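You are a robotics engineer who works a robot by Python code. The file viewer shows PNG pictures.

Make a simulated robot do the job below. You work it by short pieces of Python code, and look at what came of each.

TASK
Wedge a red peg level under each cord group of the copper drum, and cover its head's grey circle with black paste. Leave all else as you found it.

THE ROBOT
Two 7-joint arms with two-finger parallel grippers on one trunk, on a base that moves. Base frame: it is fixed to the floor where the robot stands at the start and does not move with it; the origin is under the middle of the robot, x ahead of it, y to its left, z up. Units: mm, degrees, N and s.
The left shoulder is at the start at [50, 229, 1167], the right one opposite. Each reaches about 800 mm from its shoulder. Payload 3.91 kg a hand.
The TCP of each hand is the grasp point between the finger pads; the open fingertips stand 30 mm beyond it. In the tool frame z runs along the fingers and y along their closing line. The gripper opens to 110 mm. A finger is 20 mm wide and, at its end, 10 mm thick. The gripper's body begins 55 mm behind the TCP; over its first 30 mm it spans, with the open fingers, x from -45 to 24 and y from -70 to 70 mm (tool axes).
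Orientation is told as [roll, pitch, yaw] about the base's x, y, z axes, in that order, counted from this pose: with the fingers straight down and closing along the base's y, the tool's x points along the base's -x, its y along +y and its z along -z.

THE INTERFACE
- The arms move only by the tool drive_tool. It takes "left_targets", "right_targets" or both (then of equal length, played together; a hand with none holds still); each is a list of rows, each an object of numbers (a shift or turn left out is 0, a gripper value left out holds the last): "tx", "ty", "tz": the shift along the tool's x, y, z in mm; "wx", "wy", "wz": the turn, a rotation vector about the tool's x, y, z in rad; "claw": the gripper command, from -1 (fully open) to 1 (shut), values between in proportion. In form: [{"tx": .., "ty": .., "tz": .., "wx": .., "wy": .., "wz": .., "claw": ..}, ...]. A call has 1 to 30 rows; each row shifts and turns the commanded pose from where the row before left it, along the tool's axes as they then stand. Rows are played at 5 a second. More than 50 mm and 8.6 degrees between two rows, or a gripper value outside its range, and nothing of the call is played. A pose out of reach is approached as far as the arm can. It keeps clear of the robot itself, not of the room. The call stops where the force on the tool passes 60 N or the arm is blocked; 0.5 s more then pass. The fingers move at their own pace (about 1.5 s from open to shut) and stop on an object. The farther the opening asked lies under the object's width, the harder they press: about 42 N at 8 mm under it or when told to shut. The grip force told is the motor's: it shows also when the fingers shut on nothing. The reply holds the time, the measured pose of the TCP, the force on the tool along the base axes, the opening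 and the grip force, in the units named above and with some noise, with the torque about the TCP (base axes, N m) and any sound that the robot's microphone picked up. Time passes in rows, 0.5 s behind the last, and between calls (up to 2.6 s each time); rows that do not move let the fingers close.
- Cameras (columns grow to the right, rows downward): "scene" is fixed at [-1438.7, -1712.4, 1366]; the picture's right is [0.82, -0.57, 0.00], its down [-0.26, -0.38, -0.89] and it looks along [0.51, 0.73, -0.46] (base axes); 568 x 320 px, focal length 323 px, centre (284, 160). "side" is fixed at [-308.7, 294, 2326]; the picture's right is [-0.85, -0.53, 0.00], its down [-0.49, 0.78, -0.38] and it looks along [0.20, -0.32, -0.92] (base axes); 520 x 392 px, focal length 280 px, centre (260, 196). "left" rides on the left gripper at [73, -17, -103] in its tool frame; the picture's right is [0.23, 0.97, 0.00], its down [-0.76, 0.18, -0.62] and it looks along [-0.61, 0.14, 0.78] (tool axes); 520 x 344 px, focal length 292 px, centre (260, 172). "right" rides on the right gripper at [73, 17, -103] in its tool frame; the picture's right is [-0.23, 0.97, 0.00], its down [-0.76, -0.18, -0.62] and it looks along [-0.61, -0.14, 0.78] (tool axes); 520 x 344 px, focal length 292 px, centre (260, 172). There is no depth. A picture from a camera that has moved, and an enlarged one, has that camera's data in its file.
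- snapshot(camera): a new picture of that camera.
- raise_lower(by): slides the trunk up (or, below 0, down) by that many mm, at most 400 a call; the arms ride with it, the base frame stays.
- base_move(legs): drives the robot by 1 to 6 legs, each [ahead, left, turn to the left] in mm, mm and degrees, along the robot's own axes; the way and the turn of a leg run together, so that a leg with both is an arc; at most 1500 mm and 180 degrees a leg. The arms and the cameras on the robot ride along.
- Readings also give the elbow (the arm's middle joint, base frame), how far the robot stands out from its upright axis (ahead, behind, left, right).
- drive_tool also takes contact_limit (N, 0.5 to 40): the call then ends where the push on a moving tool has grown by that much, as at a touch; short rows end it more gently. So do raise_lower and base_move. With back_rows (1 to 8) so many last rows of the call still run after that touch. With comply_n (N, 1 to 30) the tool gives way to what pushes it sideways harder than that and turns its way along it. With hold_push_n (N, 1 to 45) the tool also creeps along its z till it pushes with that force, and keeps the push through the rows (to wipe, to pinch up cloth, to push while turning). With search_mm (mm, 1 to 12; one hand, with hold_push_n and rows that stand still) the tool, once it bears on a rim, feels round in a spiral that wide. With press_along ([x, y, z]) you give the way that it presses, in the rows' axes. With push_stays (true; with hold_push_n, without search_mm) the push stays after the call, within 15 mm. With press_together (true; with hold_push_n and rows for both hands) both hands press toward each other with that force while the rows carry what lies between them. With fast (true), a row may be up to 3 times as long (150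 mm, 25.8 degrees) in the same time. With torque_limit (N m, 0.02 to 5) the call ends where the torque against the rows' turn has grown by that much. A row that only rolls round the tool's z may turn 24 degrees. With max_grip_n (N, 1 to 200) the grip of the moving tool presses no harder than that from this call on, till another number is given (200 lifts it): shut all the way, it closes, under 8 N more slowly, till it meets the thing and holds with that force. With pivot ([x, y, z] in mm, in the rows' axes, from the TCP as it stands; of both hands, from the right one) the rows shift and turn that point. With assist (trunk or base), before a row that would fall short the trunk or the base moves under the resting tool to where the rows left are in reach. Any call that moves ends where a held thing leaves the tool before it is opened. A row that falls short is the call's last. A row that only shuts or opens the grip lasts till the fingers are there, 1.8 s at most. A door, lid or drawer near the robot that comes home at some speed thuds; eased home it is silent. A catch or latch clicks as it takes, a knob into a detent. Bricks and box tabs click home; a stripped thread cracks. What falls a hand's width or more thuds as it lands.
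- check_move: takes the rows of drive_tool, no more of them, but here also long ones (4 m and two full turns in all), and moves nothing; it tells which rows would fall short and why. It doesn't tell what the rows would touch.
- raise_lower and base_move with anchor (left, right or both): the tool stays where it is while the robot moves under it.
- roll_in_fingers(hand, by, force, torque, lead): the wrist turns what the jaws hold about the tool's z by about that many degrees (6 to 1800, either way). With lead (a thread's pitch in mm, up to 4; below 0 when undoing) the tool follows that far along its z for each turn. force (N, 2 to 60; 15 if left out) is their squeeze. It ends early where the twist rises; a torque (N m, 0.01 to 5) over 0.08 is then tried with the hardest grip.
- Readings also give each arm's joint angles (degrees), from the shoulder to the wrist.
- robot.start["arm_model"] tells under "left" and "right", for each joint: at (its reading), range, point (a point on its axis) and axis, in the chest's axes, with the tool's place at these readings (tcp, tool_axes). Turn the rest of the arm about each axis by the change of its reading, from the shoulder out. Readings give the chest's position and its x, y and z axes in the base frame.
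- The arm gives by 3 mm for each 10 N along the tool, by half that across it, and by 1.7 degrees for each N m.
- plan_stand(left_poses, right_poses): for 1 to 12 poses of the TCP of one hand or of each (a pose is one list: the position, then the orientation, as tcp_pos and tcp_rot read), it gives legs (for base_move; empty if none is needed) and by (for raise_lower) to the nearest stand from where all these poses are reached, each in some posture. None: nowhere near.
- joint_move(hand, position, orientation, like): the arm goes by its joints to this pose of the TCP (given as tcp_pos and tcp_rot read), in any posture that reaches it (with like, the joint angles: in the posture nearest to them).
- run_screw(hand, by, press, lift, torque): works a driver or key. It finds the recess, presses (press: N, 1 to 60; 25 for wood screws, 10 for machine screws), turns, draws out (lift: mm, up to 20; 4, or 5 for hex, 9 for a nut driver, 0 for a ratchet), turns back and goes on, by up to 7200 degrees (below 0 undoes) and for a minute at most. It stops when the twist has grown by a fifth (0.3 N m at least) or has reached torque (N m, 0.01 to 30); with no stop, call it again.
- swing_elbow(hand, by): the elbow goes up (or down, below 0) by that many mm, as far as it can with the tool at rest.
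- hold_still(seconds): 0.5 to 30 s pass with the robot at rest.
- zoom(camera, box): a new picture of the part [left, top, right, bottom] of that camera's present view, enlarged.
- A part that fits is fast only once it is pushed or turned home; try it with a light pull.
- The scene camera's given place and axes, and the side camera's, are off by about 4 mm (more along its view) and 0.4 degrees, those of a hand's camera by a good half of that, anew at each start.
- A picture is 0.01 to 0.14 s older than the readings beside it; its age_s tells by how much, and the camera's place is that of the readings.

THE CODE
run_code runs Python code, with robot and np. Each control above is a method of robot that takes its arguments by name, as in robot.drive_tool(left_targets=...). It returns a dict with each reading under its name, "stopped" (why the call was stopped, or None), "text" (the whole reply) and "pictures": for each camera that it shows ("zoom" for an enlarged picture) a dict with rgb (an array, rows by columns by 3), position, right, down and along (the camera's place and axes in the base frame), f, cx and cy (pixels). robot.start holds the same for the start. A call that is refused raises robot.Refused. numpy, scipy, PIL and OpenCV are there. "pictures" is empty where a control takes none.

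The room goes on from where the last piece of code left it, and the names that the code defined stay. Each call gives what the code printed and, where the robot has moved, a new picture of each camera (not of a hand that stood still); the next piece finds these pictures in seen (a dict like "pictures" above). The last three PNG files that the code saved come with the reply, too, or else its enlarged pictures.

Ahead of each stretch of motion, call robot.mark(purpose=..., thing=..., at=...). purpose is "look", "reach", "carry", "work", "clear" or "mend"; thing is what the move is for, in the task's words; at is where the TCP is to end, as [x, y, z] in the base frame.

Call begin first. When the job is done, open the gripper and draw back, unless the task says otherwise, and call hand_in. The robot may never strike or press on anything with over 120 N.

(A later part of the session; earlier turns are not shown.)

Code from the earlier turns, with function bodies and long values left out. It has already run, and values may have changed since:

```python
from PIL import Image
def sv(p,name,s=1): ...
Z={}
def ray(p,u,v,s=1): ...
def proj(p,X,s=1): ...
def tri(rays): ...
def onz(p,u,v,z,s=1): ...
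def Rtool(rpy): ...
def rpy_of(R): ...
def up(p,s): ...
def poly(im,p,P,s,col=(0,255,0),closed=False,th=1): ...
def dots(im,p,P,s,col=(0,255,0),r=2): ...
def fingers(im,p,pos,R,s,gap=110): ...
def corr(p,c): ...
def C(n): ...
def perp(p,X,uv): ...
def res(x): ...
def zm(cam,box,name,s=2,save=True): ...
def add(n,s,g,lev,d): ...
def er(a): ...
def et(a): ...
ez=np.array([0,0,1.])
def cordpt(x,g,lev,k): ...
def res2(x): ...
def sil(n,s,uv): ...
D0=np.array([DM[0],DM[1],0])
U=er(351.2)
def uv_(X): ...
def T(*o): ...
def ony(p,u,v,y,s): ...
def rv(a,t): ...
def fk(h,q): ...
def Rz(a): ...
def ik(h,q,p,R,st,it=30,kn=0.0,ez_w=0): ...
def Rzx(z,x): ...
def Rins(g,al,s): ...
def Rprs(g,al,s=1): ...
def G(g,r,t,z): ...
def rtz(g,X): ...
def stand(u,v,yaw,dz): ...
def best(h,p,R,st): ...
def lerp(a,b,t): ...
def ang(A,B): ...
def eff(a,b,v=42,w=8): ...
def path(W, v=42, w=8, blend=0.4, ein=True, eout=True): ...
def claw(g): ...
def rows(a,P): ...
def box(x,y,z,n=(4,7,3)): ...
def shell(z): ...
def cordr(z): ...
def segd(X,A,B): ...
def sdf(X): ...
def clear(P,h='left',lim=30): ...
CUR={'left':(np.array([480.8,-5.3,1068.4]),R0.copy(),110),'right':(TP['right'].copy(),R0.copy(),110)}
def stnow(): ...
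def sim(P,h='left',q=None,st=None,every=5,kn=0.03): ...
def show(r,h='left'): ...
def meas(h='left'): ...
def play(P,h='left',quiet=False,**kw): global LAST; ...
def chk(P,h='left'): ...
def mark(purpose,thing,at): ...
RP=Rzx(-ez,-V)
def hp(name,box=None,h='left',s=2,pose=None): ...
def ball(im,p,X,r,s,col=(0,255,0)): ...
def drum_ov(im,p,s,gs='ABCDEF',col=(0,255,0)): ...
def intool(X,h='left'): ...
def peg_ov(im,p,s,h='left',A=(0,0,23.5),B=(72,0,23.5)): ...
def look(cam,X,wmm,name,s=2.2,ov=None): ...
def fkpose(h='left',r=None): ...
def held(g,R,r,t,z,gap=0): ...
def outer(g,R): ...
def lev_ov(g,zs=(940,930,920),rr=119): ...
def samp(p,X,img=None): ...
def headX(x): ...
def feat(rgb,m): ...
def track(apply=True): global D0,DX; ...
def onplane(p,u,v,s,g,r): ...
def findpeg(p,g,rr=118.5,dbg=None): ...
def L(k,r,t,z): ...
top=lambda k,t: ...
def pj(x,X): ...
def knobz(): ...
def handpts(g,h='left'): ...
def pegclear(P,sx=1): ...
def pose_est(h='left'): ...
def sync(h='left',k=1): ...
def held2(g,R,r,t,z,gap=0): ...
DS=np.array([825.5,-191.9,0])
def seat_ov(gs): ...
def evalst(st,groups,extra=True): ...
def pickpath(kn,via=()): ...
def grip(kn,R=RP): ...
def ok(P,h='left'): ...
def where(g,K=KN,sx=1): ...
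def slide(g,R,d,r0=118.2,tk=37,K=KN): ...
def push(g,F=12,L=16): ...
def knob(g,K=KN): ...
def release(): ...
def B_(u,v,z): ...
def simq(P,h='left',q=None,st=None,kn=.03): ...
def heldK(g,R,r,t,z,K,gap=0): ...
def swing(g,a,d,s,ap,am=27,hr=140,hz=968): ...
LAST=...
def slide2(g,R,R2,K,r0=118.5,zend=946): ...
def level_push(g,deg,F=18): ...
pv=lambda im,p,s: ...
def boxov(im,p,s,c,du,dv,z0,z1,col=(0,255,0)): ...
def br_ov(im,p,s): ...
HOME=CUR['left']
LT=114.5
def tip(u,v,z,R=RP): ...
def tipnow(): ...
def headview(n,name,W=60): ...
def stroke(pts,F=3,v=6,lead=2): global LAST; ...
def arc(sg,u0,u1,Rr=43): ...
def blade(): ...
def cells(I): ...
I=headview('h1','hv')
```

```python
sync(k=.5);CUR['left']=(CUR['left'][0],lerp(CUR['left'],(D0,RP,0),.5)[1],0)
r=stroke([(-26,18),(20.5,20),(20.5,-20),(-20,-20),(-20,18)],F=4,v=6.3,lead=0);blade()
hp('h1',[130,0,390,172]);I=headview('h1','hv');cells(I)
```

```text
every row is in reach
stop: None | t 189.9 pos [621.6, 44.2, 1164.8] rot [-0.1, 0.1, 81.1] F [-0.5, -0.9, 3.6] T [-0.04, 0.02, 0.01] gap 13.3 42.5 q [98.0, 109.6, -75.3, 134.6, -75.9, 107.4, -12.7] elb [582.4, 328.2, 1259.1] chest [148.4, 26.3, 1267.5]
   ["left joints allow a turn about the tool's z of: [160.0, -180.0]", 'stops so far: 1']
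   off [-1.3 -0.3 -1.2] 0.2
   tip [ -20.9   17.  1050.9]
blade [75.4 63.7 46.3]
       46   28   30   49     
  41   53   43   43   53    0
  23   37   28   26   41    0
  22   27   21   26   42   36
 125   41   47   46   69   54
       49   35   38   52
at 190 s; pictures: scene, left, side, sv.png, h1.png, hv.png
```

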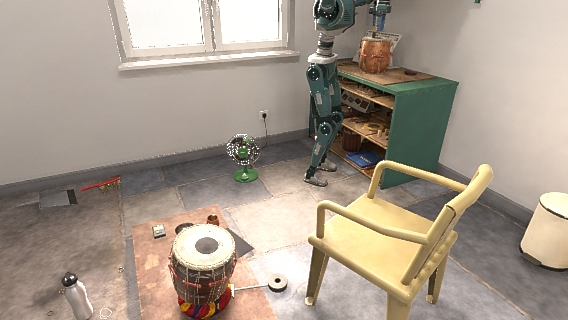

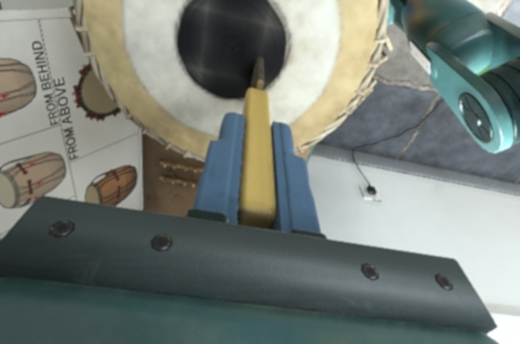

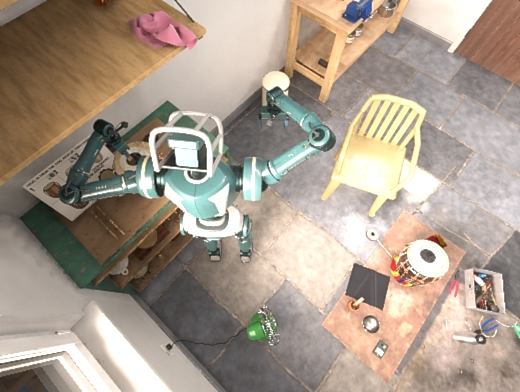

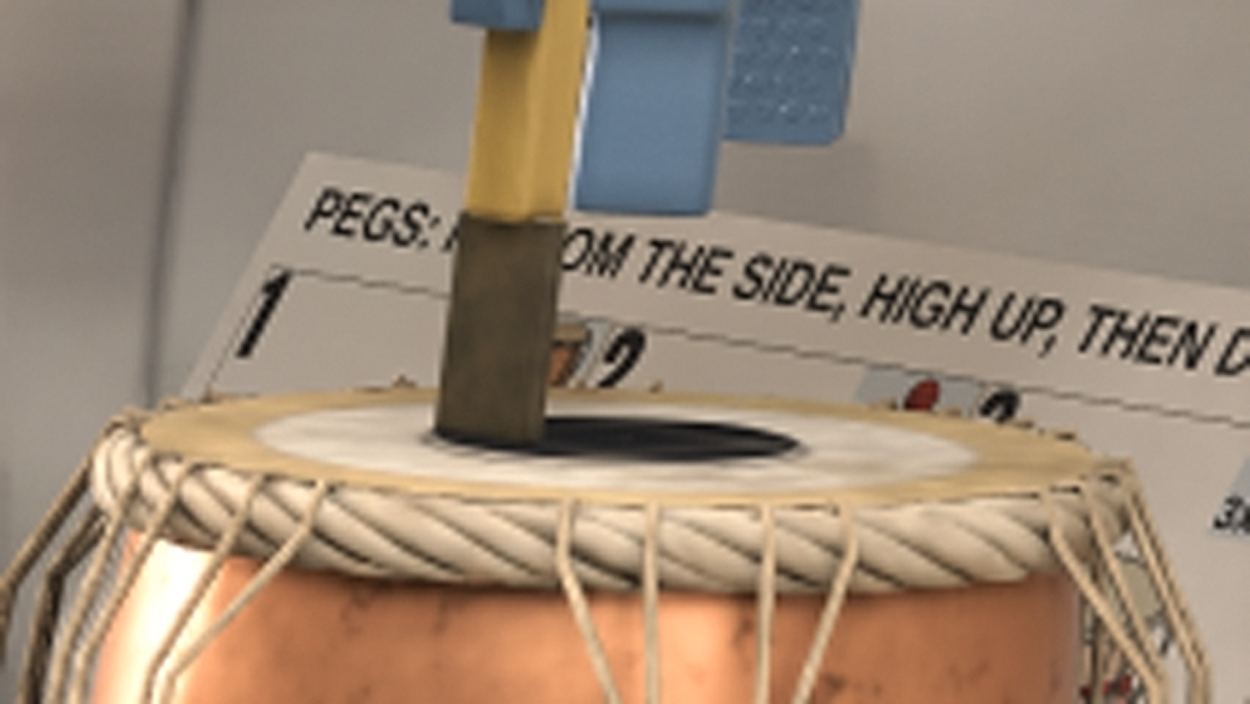

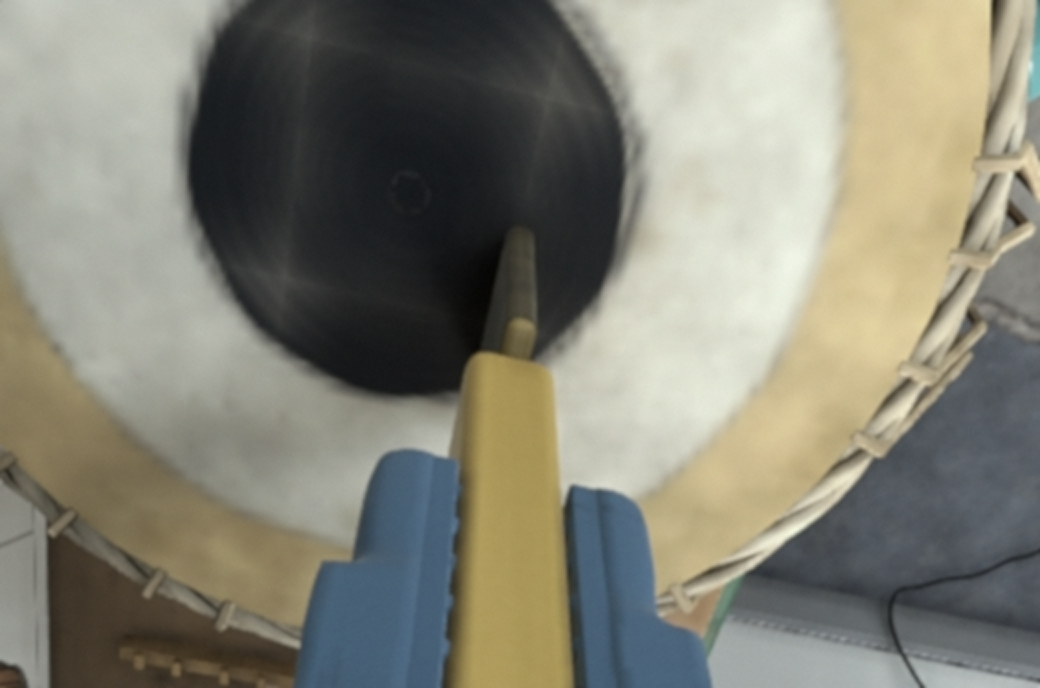

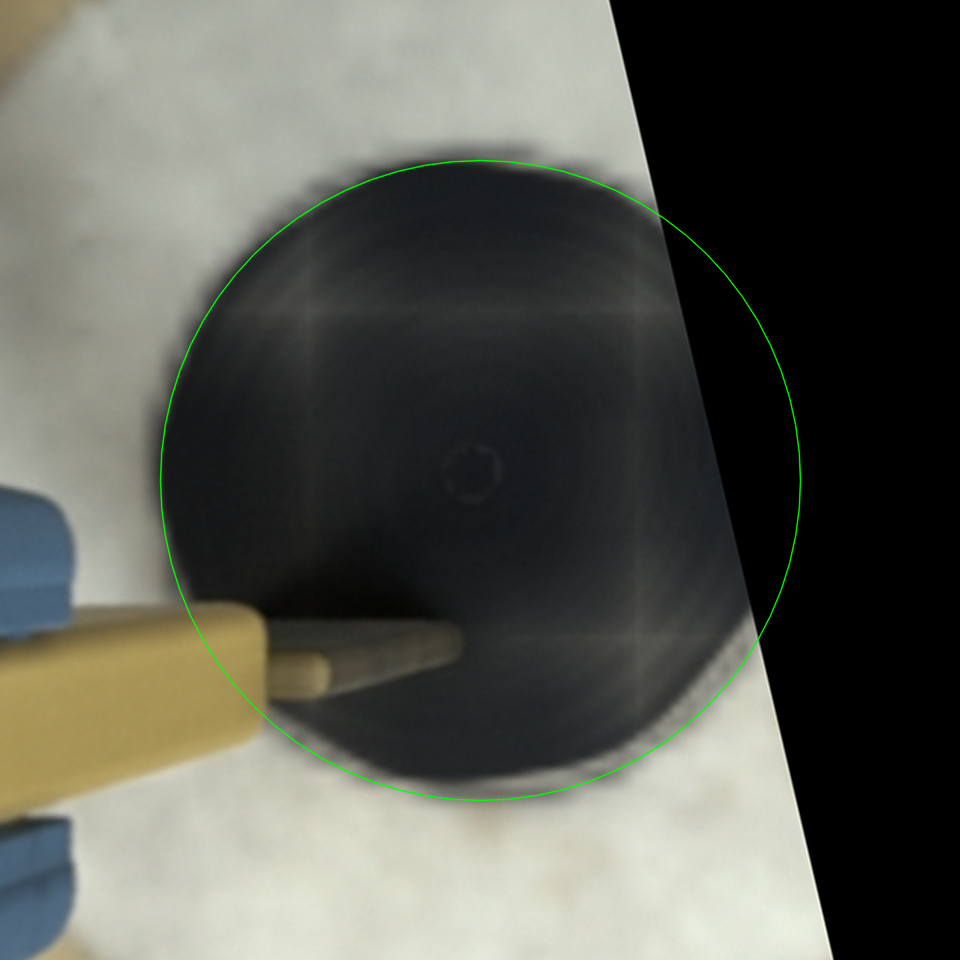

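```python
sync();c=CUR['left'];mark('reach','black paste',DS+(815+LT)*ez)
P=path([c,(c[0]+32*ez+4*U,c[1],0),tip(185,-155,1082),(DS+(828+LT)*ez,RP,0)],v=40)
if ok(P):
    r=play(P);sync()
    zm('side',[106,135,180,197],'dn',2.2);headview('dn','hv0')
    mark('work','black paste',DS+(815+LT)*ez)
    r=play(path([CUR['left'],(DS+(803+LT)*ez,RP,0)],v=5,ein=False,eout=False),contact_limit=3);sync()
    look('scene',DS+850*ez,220,'sw')
    mark('carry','black paste',tip(20,-20,1051)[0])
    Pt=path([CUR['left'],(DS+(860+LT)*ez,RP,0),tip(190,-160,1085),tip(20.5,-20,1082),tip(20.5,-20,1060)],v=40)
    if ok(Pt):
        r=play(Pt);sync();print(tipnow())
        mark('work','grey circle',tip(20,-20,1051)[0])
        r=play(path([CUR['left'],tip(20.5,-20,1056),tip(20.5,-20,1044)],v=2.5,ein=False,eout=False),contact_limit=2);sync();print(tipnow());blade()
        r=stroke([(20.5,20),(-20,20),(-20,-20),(20.5,-20)],F=4,v=6,lead=1);blade()
hp('h1',[130,0,390,172]);I=headview('h1','hv');cells(I)
```

```text
every row is in reach
stop: None | t 193.5 pos [827.2, -191.1, 941.8] rot [0.0, 0.0, 81.2] F [0.7, 0.3, 0.0] T [-0.01, -0.01, 0.0] gap 13.3 42.2 q [69.4, 52.9, -80.6, 55.8, -96.2, 77.2, -36.9] elb [671.6, 54.3, 1201.0] chest [148.9, 26.1, 1267.7]
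   ["left joints allow a turn about the tool's z of: [130.0, -210.0]", 'stops so far: 1']
   off [ 1.7  0.8 -0.7] 0.0
stop: stopped in row 4 (left hand): the force on the tool changed by as much as was asked; the commanded pose now lies on the row's line, as far along as the tool got | t 194.8 pos [824.5, -190.0, 930.1] rot [-0.1, 0.0, 81.2] F [0.3, -0.5, 0.0] T [0.03, -0.05, -0.01] gap 13.3 42.4 q [68.3, 52.5, -80.7, 55.3, -96.3, 75.9, -37.0] elb [668.6, 58.7, 1195.8] chest [148.6, 26.4, 1267.6]
   ["left joints allow a turn about the tool's z of: [130.0, -210.0]", 'stops so far: 1', "stopped in row 4 (left hand): the force on the tool changed by as much as was asked; the commanded pose now lies on the row's line, as far along as the tool got"]
   off [-1.   1.9 12.6] 0.1
every row is in reach
stop: None | t 198.2 pos [656.8, -0.0, 1175.1] rot [0.2, -0.1, 81.2] F [0.0, 0.3, 0.5] T [0.01, 0.0, 0.0] gap 13.3 41.9 q [92.6, 98.7, -71.7, 124.4, -78.0, 107.5, -12.0] elb [620.3, 282.5, 1269.1] chest [148.9, 26.2, 1267.7]
   ["left joints allow a turn about the tool's z of: [160.0, -180.0]", 'stops so far: 1']
   off [-0.6 -0.9  0.6] 0.2
[  20.3  -20.5 1061. ]
stop: stopped in row 6 (left hand): the force on the tool changed by as much as was asked; the commanded pose now lies on the row's line, as far along as the tool got | t 199.9 pos [657.2, 0.8, 1165.6] rot [0.2, -0.1, 81.2] F [1.3, 0.6, -0.1] T [-0.01, -0.05, 0.04] gap 13.3 41.7 q [91.3, 99.4, -72.6, 125.0, -79.0, 105.5, -12.5] elb [619.9, 287.8, 1273.6] chest [148.7, 26.3, 1267.6]
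   ["left joints allow a turn about the tool's z of: [160.0, -180.0]", 'stops so far: 1', "stopped in row 6 (left hand): the force on the tool changed by as much as was asked; the commanded pose now lies on the row's line, as far along as the tool got"]
   off [-0.2 -0.1  7.1] 0.2
[  20.4  -20.1 1051.3]
blade [64.4 55.2 44.7]
every row is in reach
stop: None | t 205.9 pos [657.3, -0.3, 1165.3] rot [0.2, 0.0, 81.2] F [-0.2, -0.4, 3.4] T [0.07, 0.08, 0.02] gap 13.3 41.9 q [88.4, 99.6, -70.0, 125.0, -78.7, 104.8, -12.6] elb [618.3, 287.4, 1274.9] chest [148.7, 26.2, 1267.7]
   ["left joints allow a turn about the tool's z of: [160.0, -180.0]", 'stops so far: 1']
   off [-0.4 -0.9 -0.5] 0.1
   tip [  20.5  -21.1 1051.2]
blade [64.6 55.4 44.9]
       90   26   18   17     
  76  113  126  124   92   66
 120  121  128   30   43   32
  59   85   38   35   45   37
  93  102   52   51   70   62
       86   42   40   57
at 206 s; pictures: scene, left, side, sv.png, h1.png, hv.png
```

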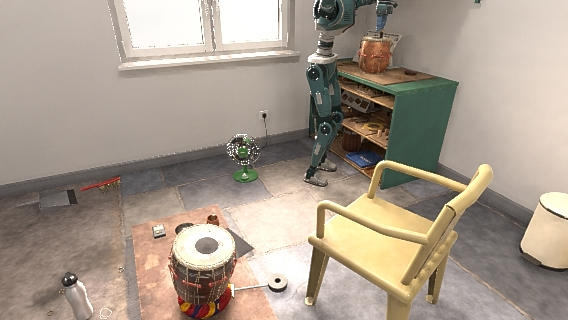

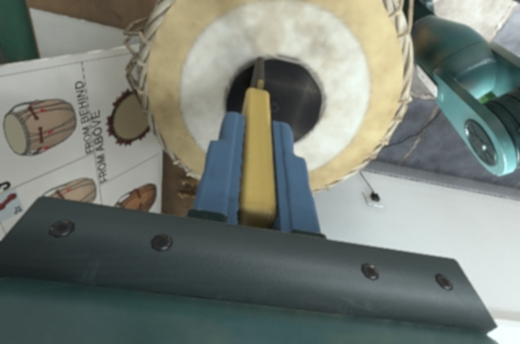

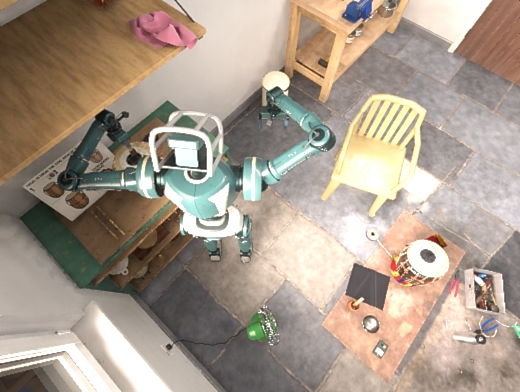

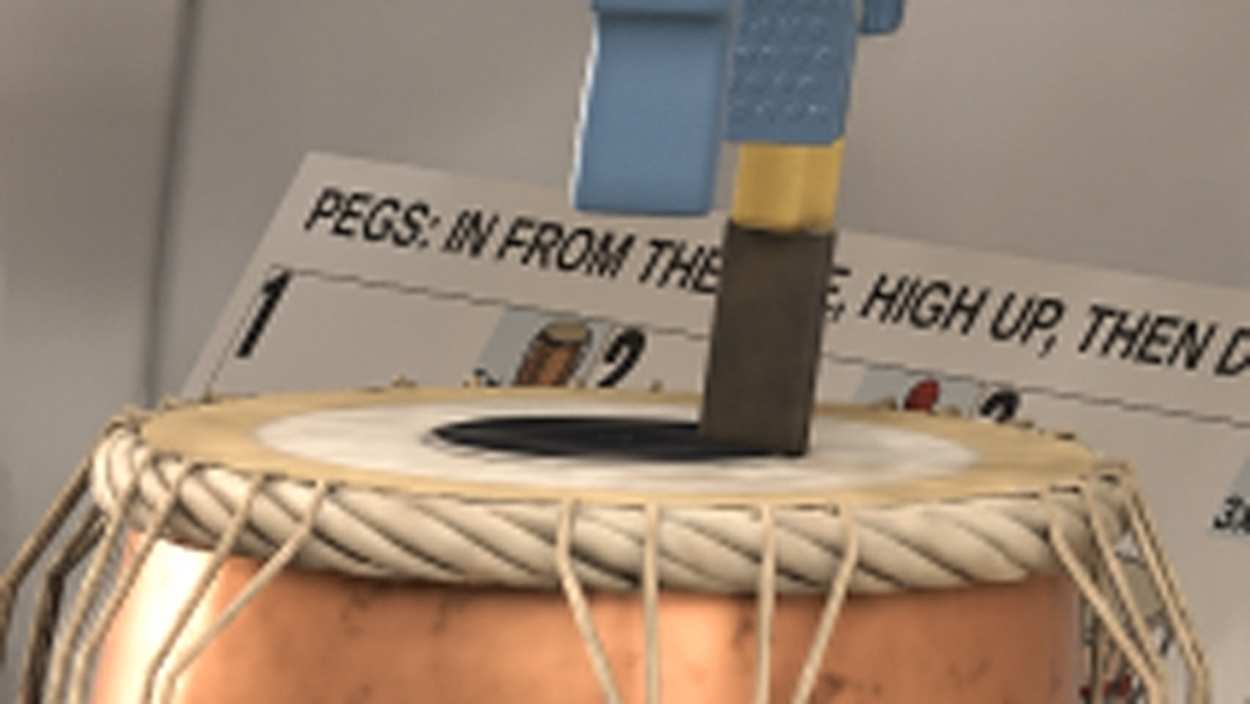

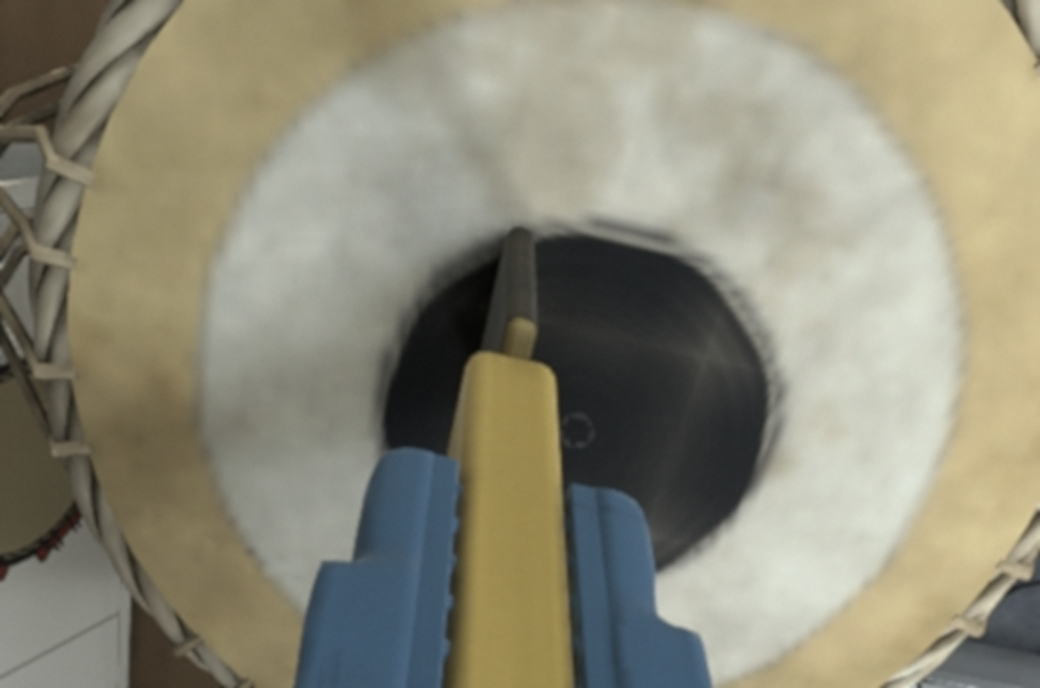

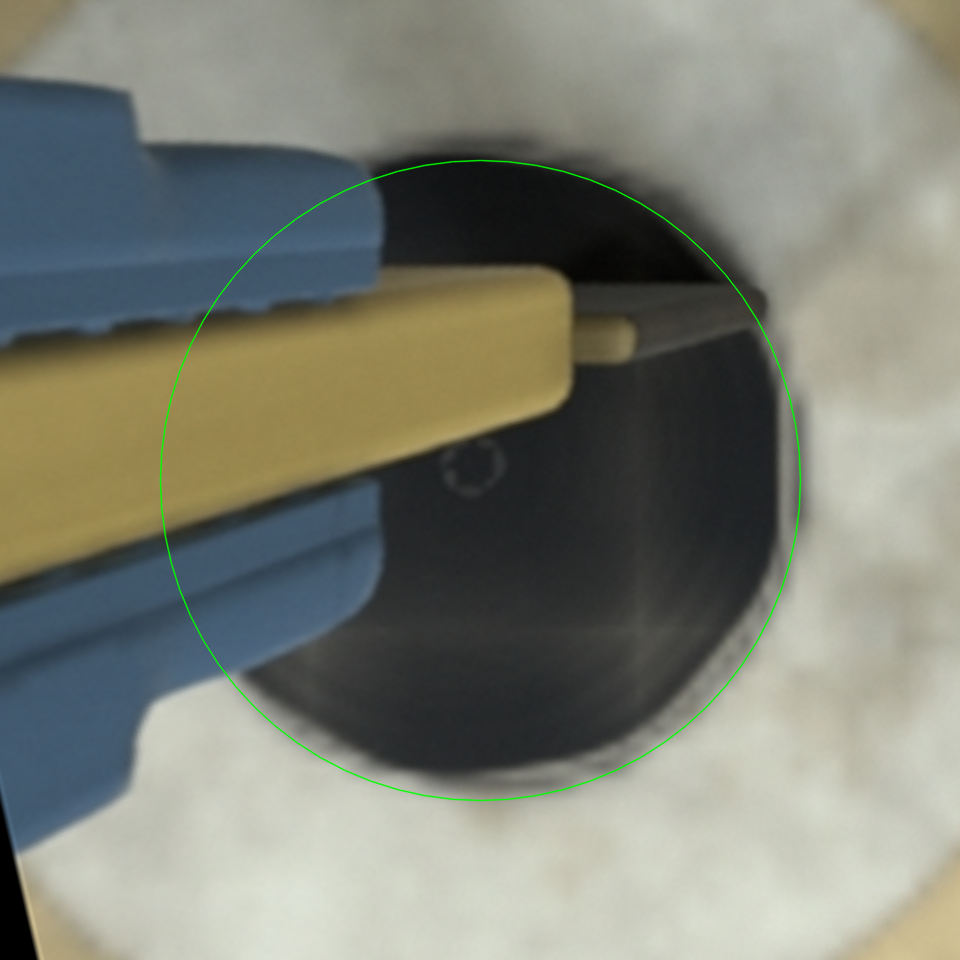

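```python
I0=np.array(Image.open('hv0.png'))
Image.fromarray(np.clip((I.astype(float)-10)*3,0,255).astype(np.uint8)).save('e1.png')
Image.fromarray(I0).save('e0.png')
cx_,cy_=473,466
for a_ in(0,20,45,70,90,110,135):
    print(a_,[int(I[int(cy_+8*r_*np.sin(np.radians(a_))),int(cx_+8*r_*np.cos(np.radians(a_)))].mean()) for r_ in range(14,44,2)])
```

```text
0 [39, 40, 44, 49, 46, 40, 39, 37, 36, 33, 35, 33, 69, 117, 149]
20 [40, 42, 44, 45, 50, 46, 44, 43, 39, 43, 40, 40, 39, 120, 148]
45 [38, 39, 40, 43, 46, 50, 58, 71, 75, 74, 65, 59, 71, 131, 162]
70 [41, 44, 46, 47, 52, 49, 49, 45, 44, 44, 44, 45, 55, 122, 161]
90 [41, 44, 47, 52, 50, 45, 44, 42, 42, 39, 40, 41, 57, 110, 162]
110 [43, 44, 47, 50, 52, 51, 49, 50, 48, 46, 49, 47, 63, 138, 189]
135 [39, 72, 99, 94, 94, 95, 96, 100, 109, 104, 72, 63, 63, 153, 187]
at 206 s; pictures: e1.png, e0.png
```

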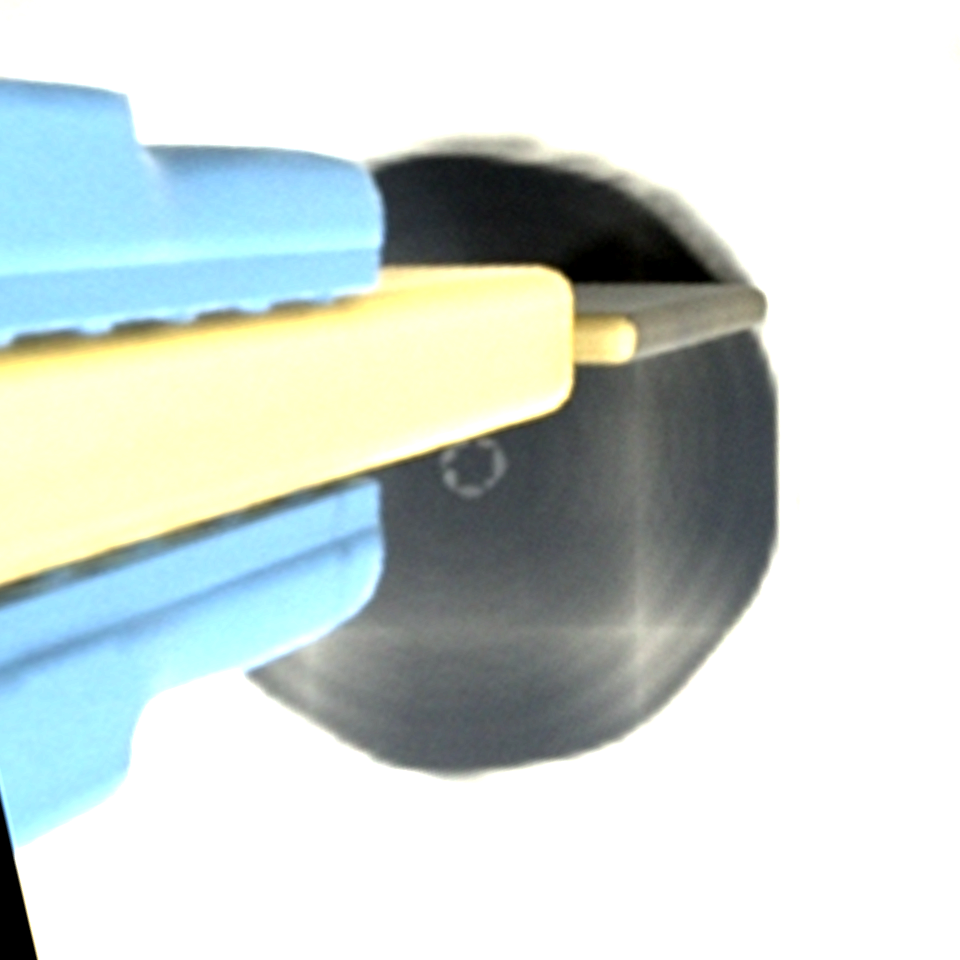

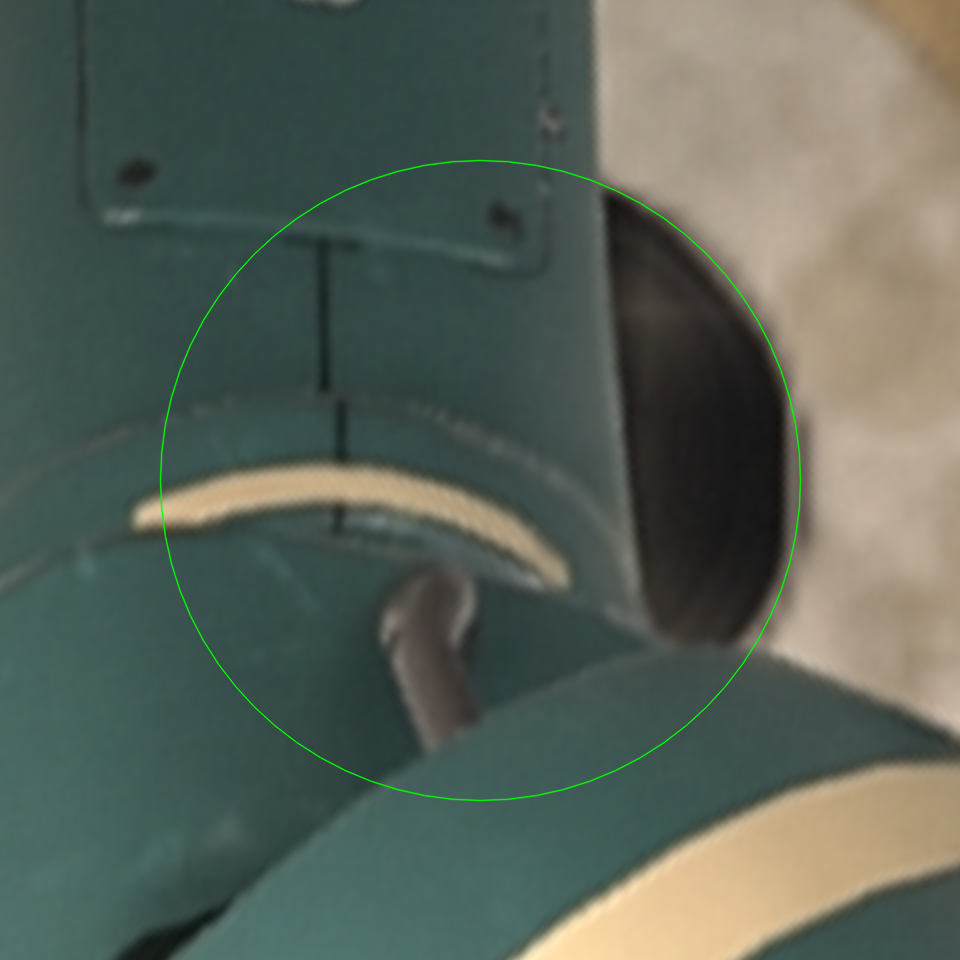

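```python
Ib=I.copy()
sync(k=.5);CUR['left']=(CUR['left'][0],lerp(CUR['left'],(D0,RP,0),.5)[1],0)
r=stroke(arc(-1,18,-39,45)+arc(1,-39,-21,45),F=4,v=6,lead=0);blade()
hp('h1',[110,0,370,172]);I=headview('h1','hv');cells(I)
```

```text
every row is in reach
stop: None | t 210.2 pos [622.3, 50.3, 1165.5] rot [0.1, 0.3, 81.2] F [-1.2, -0.8, 2.9] T [-0.03, 0.05, 0.01] gap 13.3 42.1 q [88.8, 112.4, -68.2, 134.7, -74.6, 104.0, -15.2] elb [571.7, 336.4, 1276.1] chest [148.5, 26.1, 1267.7]
   ["left joints allow a turn about the tool's z of: [160.0, -190.0]", 'stops so far: 1']
   off [-1.1 -1.1 -0.2] 0.3
   tip [ -21.7   23.4 1051.3]
blade [65.3 55.9 45.1]
       48   29   31    0     
  45   55   45   43   46    0
  26   41   28   27   44    0
  22   31   24   29   48    0
  29   29   38   49   72    0
       49   37   39   52
at 210 s; pictures: scene, left, side, sv.png, h1.png, hv.png
```

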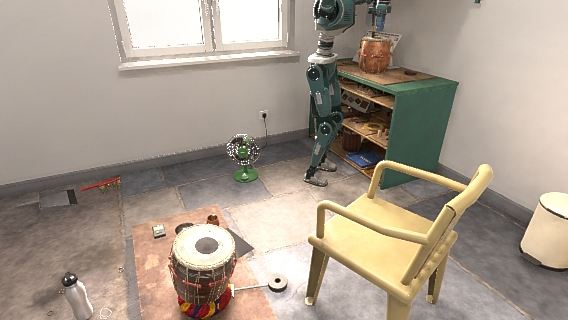

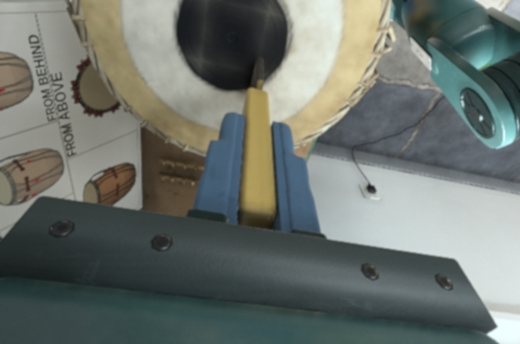

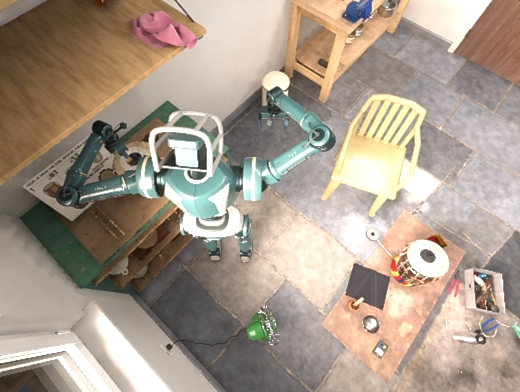

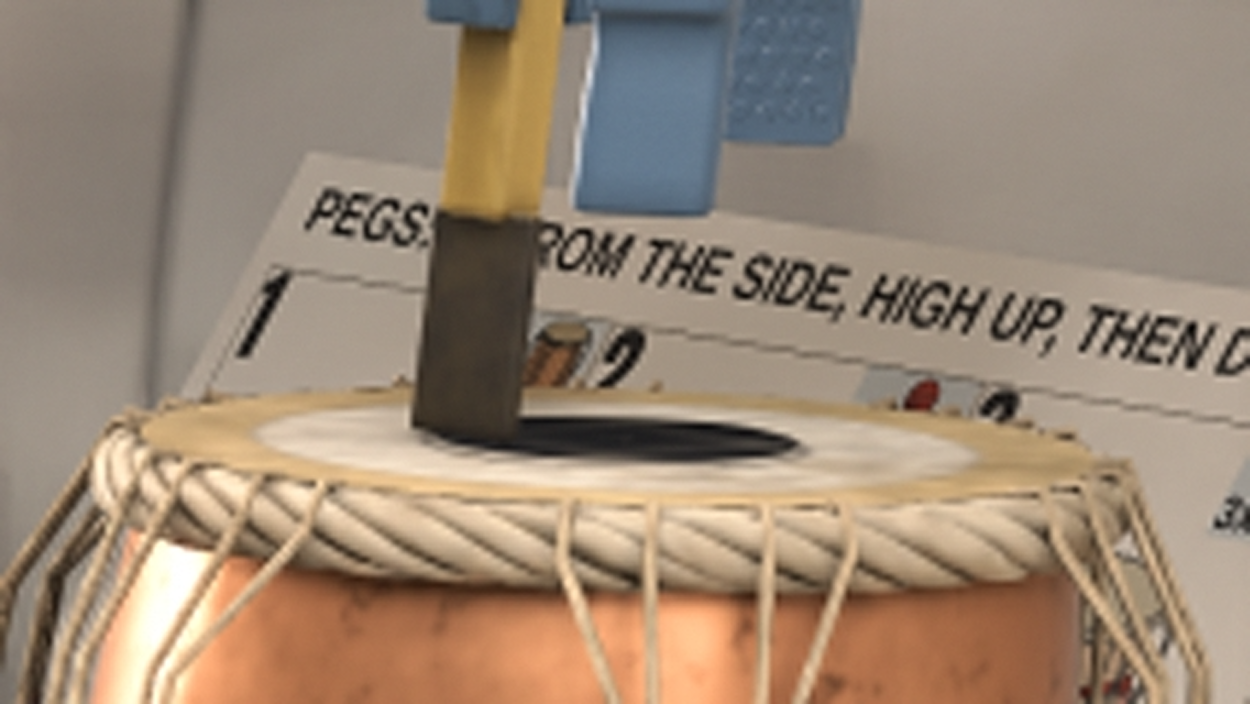

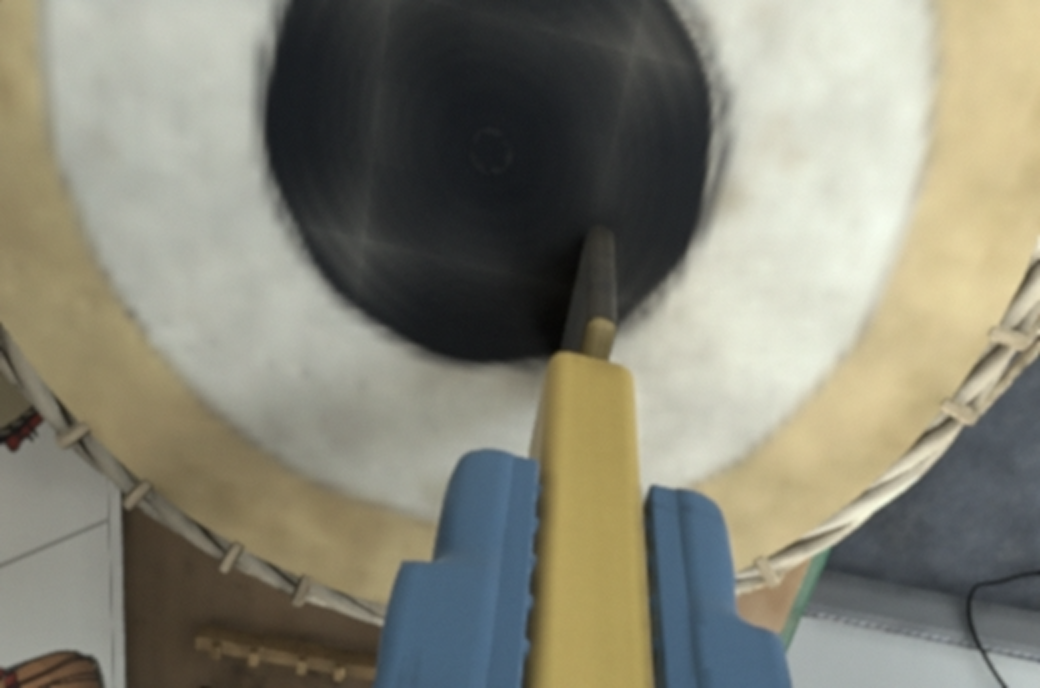

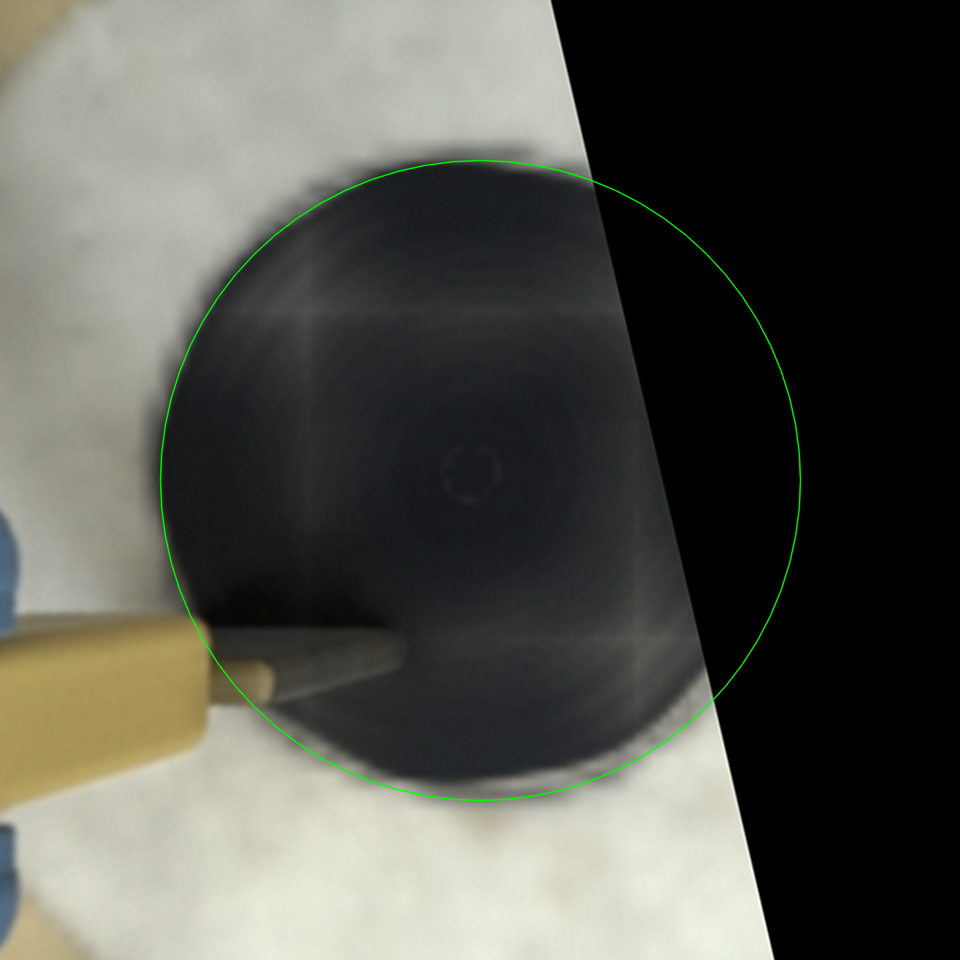

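```python
sync()
c=CUR['left']
P=path([c,(c[0]+34*ez,c[1],0),tip(30,-235,1082),(HOME[0]+36*ez,HOME[1],0)])
for p in P:
    t=p[0]+LT*p[1][:,2]; print(np.round(t,0), round(float(np.linalg.norm((t-D0)[:2]))))
print(clear(P))
if ok(P):
    mark('carry','paste spreader',HOME[0])
    play(P); sync()
    print(CUR['left'][0]-HOME[0], ang(CUR['left'][1],HOME[1]))
    hp('h1'); look('scene',B_(34,-260,850),200,'sv'); look('side',B_(34,-260,830),160,'sd')
```

```text
[ 622.   50. 1067.] 32
[ 623.   30. 1085.] 18
[ 625.  -10. 1085.] 37
[ 627.  -49. 1084.] 74
[ 628.  -89. 1084.] 113
[ 630. -128. 1082.] 152
[ 632. -166. 1072.] 190
[ 633. -198. 1048.] 222
[ 634. -216. 1013.] 240
[ 634. -224.  974.] 248
[ 634. -228.  935.] 251
[ 634. -232.  895.] 255
[ 635. -235.  861.] 259
[ 635. -237.  839.] 261
[ 635. -238.  827.] 262
{('fing', 'brush'): (-4.9, 14)}
every row is in reach
stop: None | t 213.5 pos [636.6, -235.6, 937.9] rot [-0.2, -0.4, 81.3] F [-0.6, 0.0, 0.8] T [-0.01, -0.01, 0.01] gap 13.3 42.0 q [65.5, 51.9, -80.8, 92.1, -105.6, 80.7, 0.8] elb [668.5, 57.4, 1185.2] chest [148.8, 26.3, 1267.7]
   ["left joints allow a turn about the tool's z of: [170.0, -170.0]", 'stops so far: 1']
   off [ 2.1  2.8 -4.1] 0.4
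[ 3.1  2.3 32.7] 0.373222151492205
at 214 s; pictures: scene, left, side, h1.png, sv.png, sd.png
```

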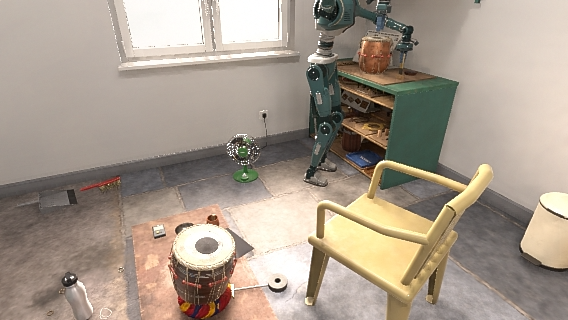

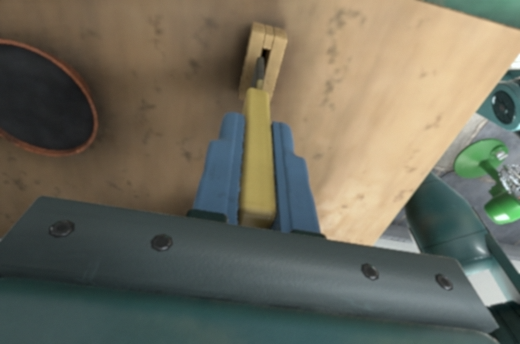

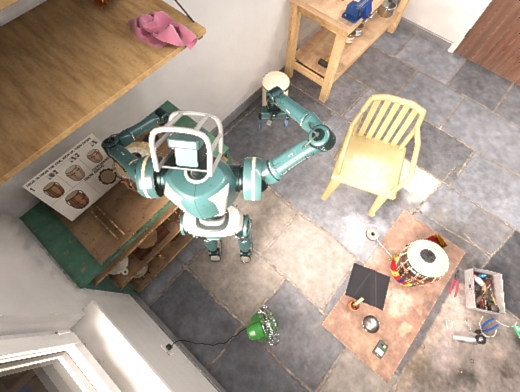

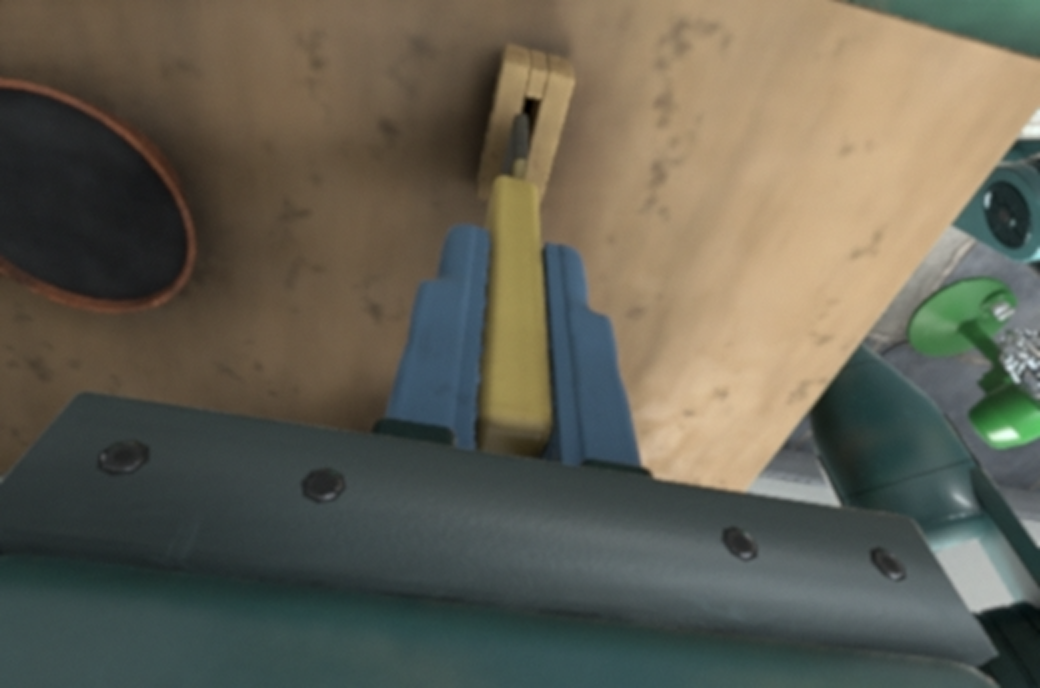

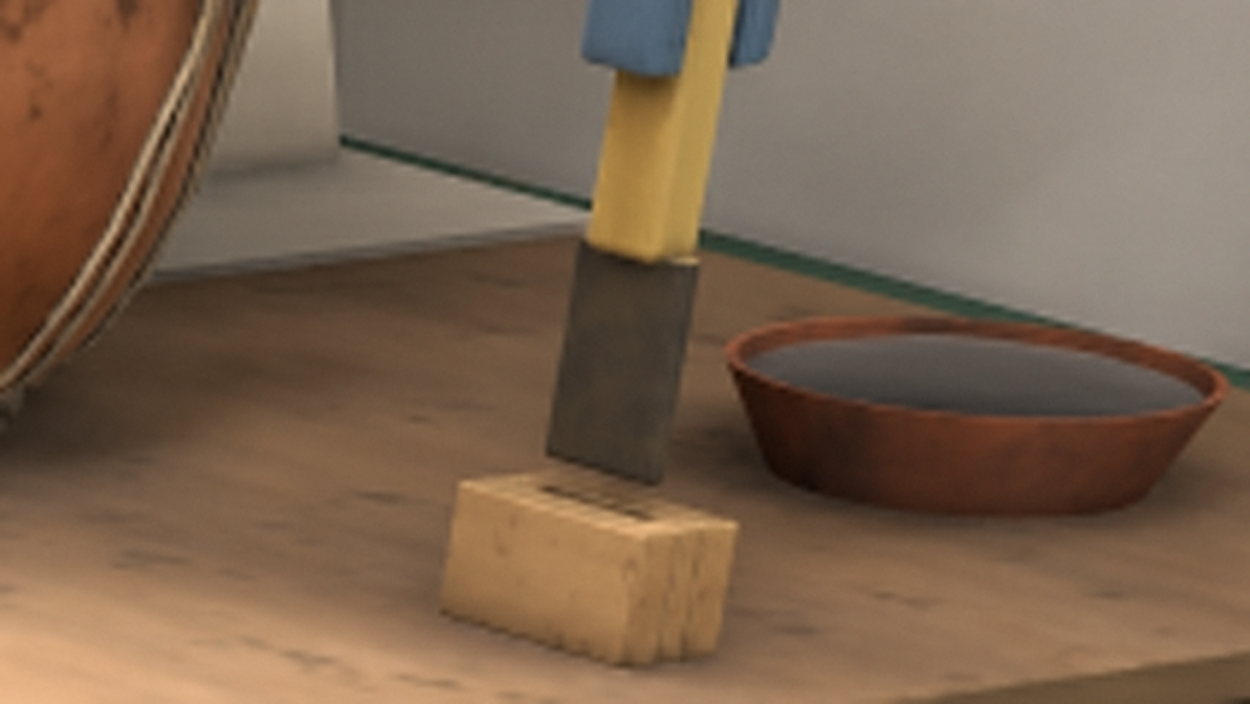

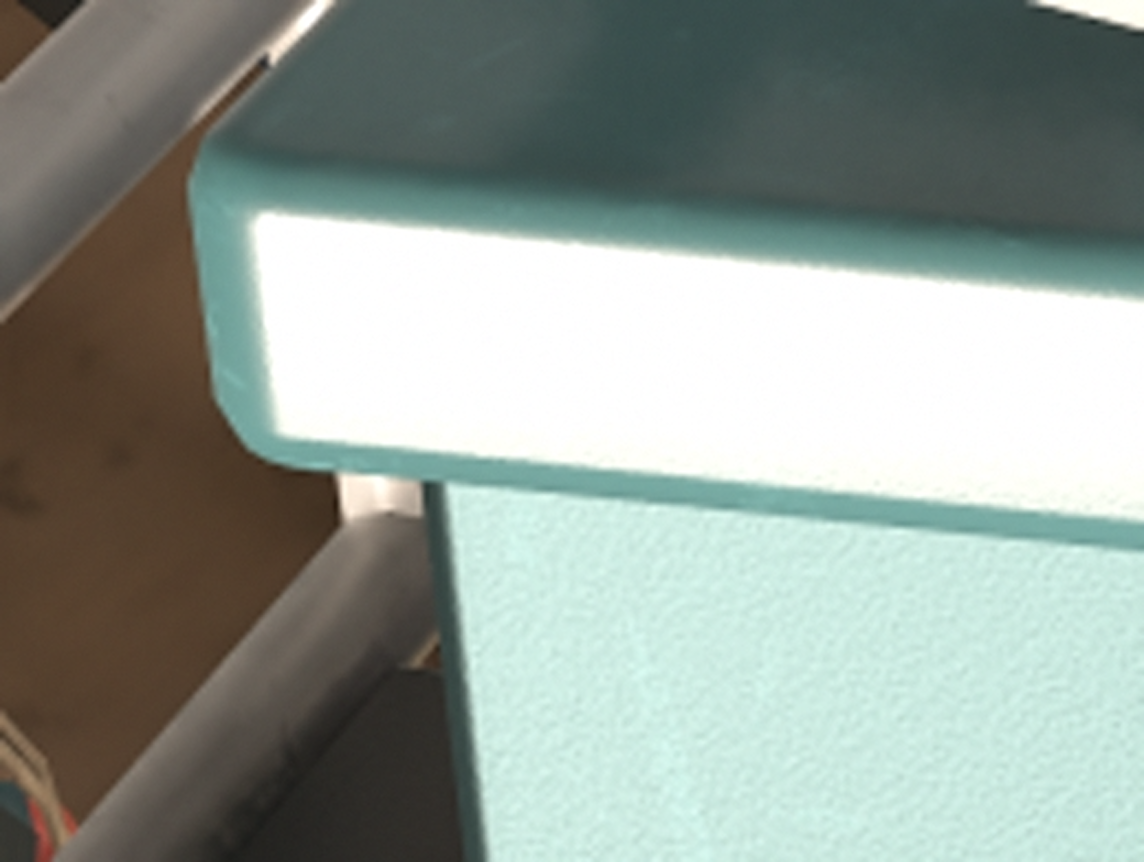

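```python
p=hp('h2',[215,15,315,105],s=2)
im=up(p,2)
print(p['rgb'].shape)
import cv2
def dot(X,col):
    q=proj(p,X)*2; cv2.circle(im,(int(q[0]),int(q[1])),3,col,-1)
pe,Re=pose_est('left')
for a in(-15,15):
    for b in(-2,2):
        dot(pe+Re@np.array([a,b,LT]),(255,0,0))
for a in(-16.5,16.5):
    for b in(-4,4):
        X=HOME[0]+HOME[1]@np.array([a,b,906-817.5]); dot(X,(0,255,0))
Image.fromarray(im).save('h2.png')
print(pe,pe+LT*Re[:,2], HOME[0]+LT*HOME[1][:,2])
Image.fromarray(up(Z['bh'],2)).save('ref.png')
```

```text
(344, 520, 3)
[ 637.5 -236.1  938.7] [ 638.  -235.4  824.2] [ 634.7 -238.3  791.5]
at 214 s; pictures: h2.png, ref.png
```

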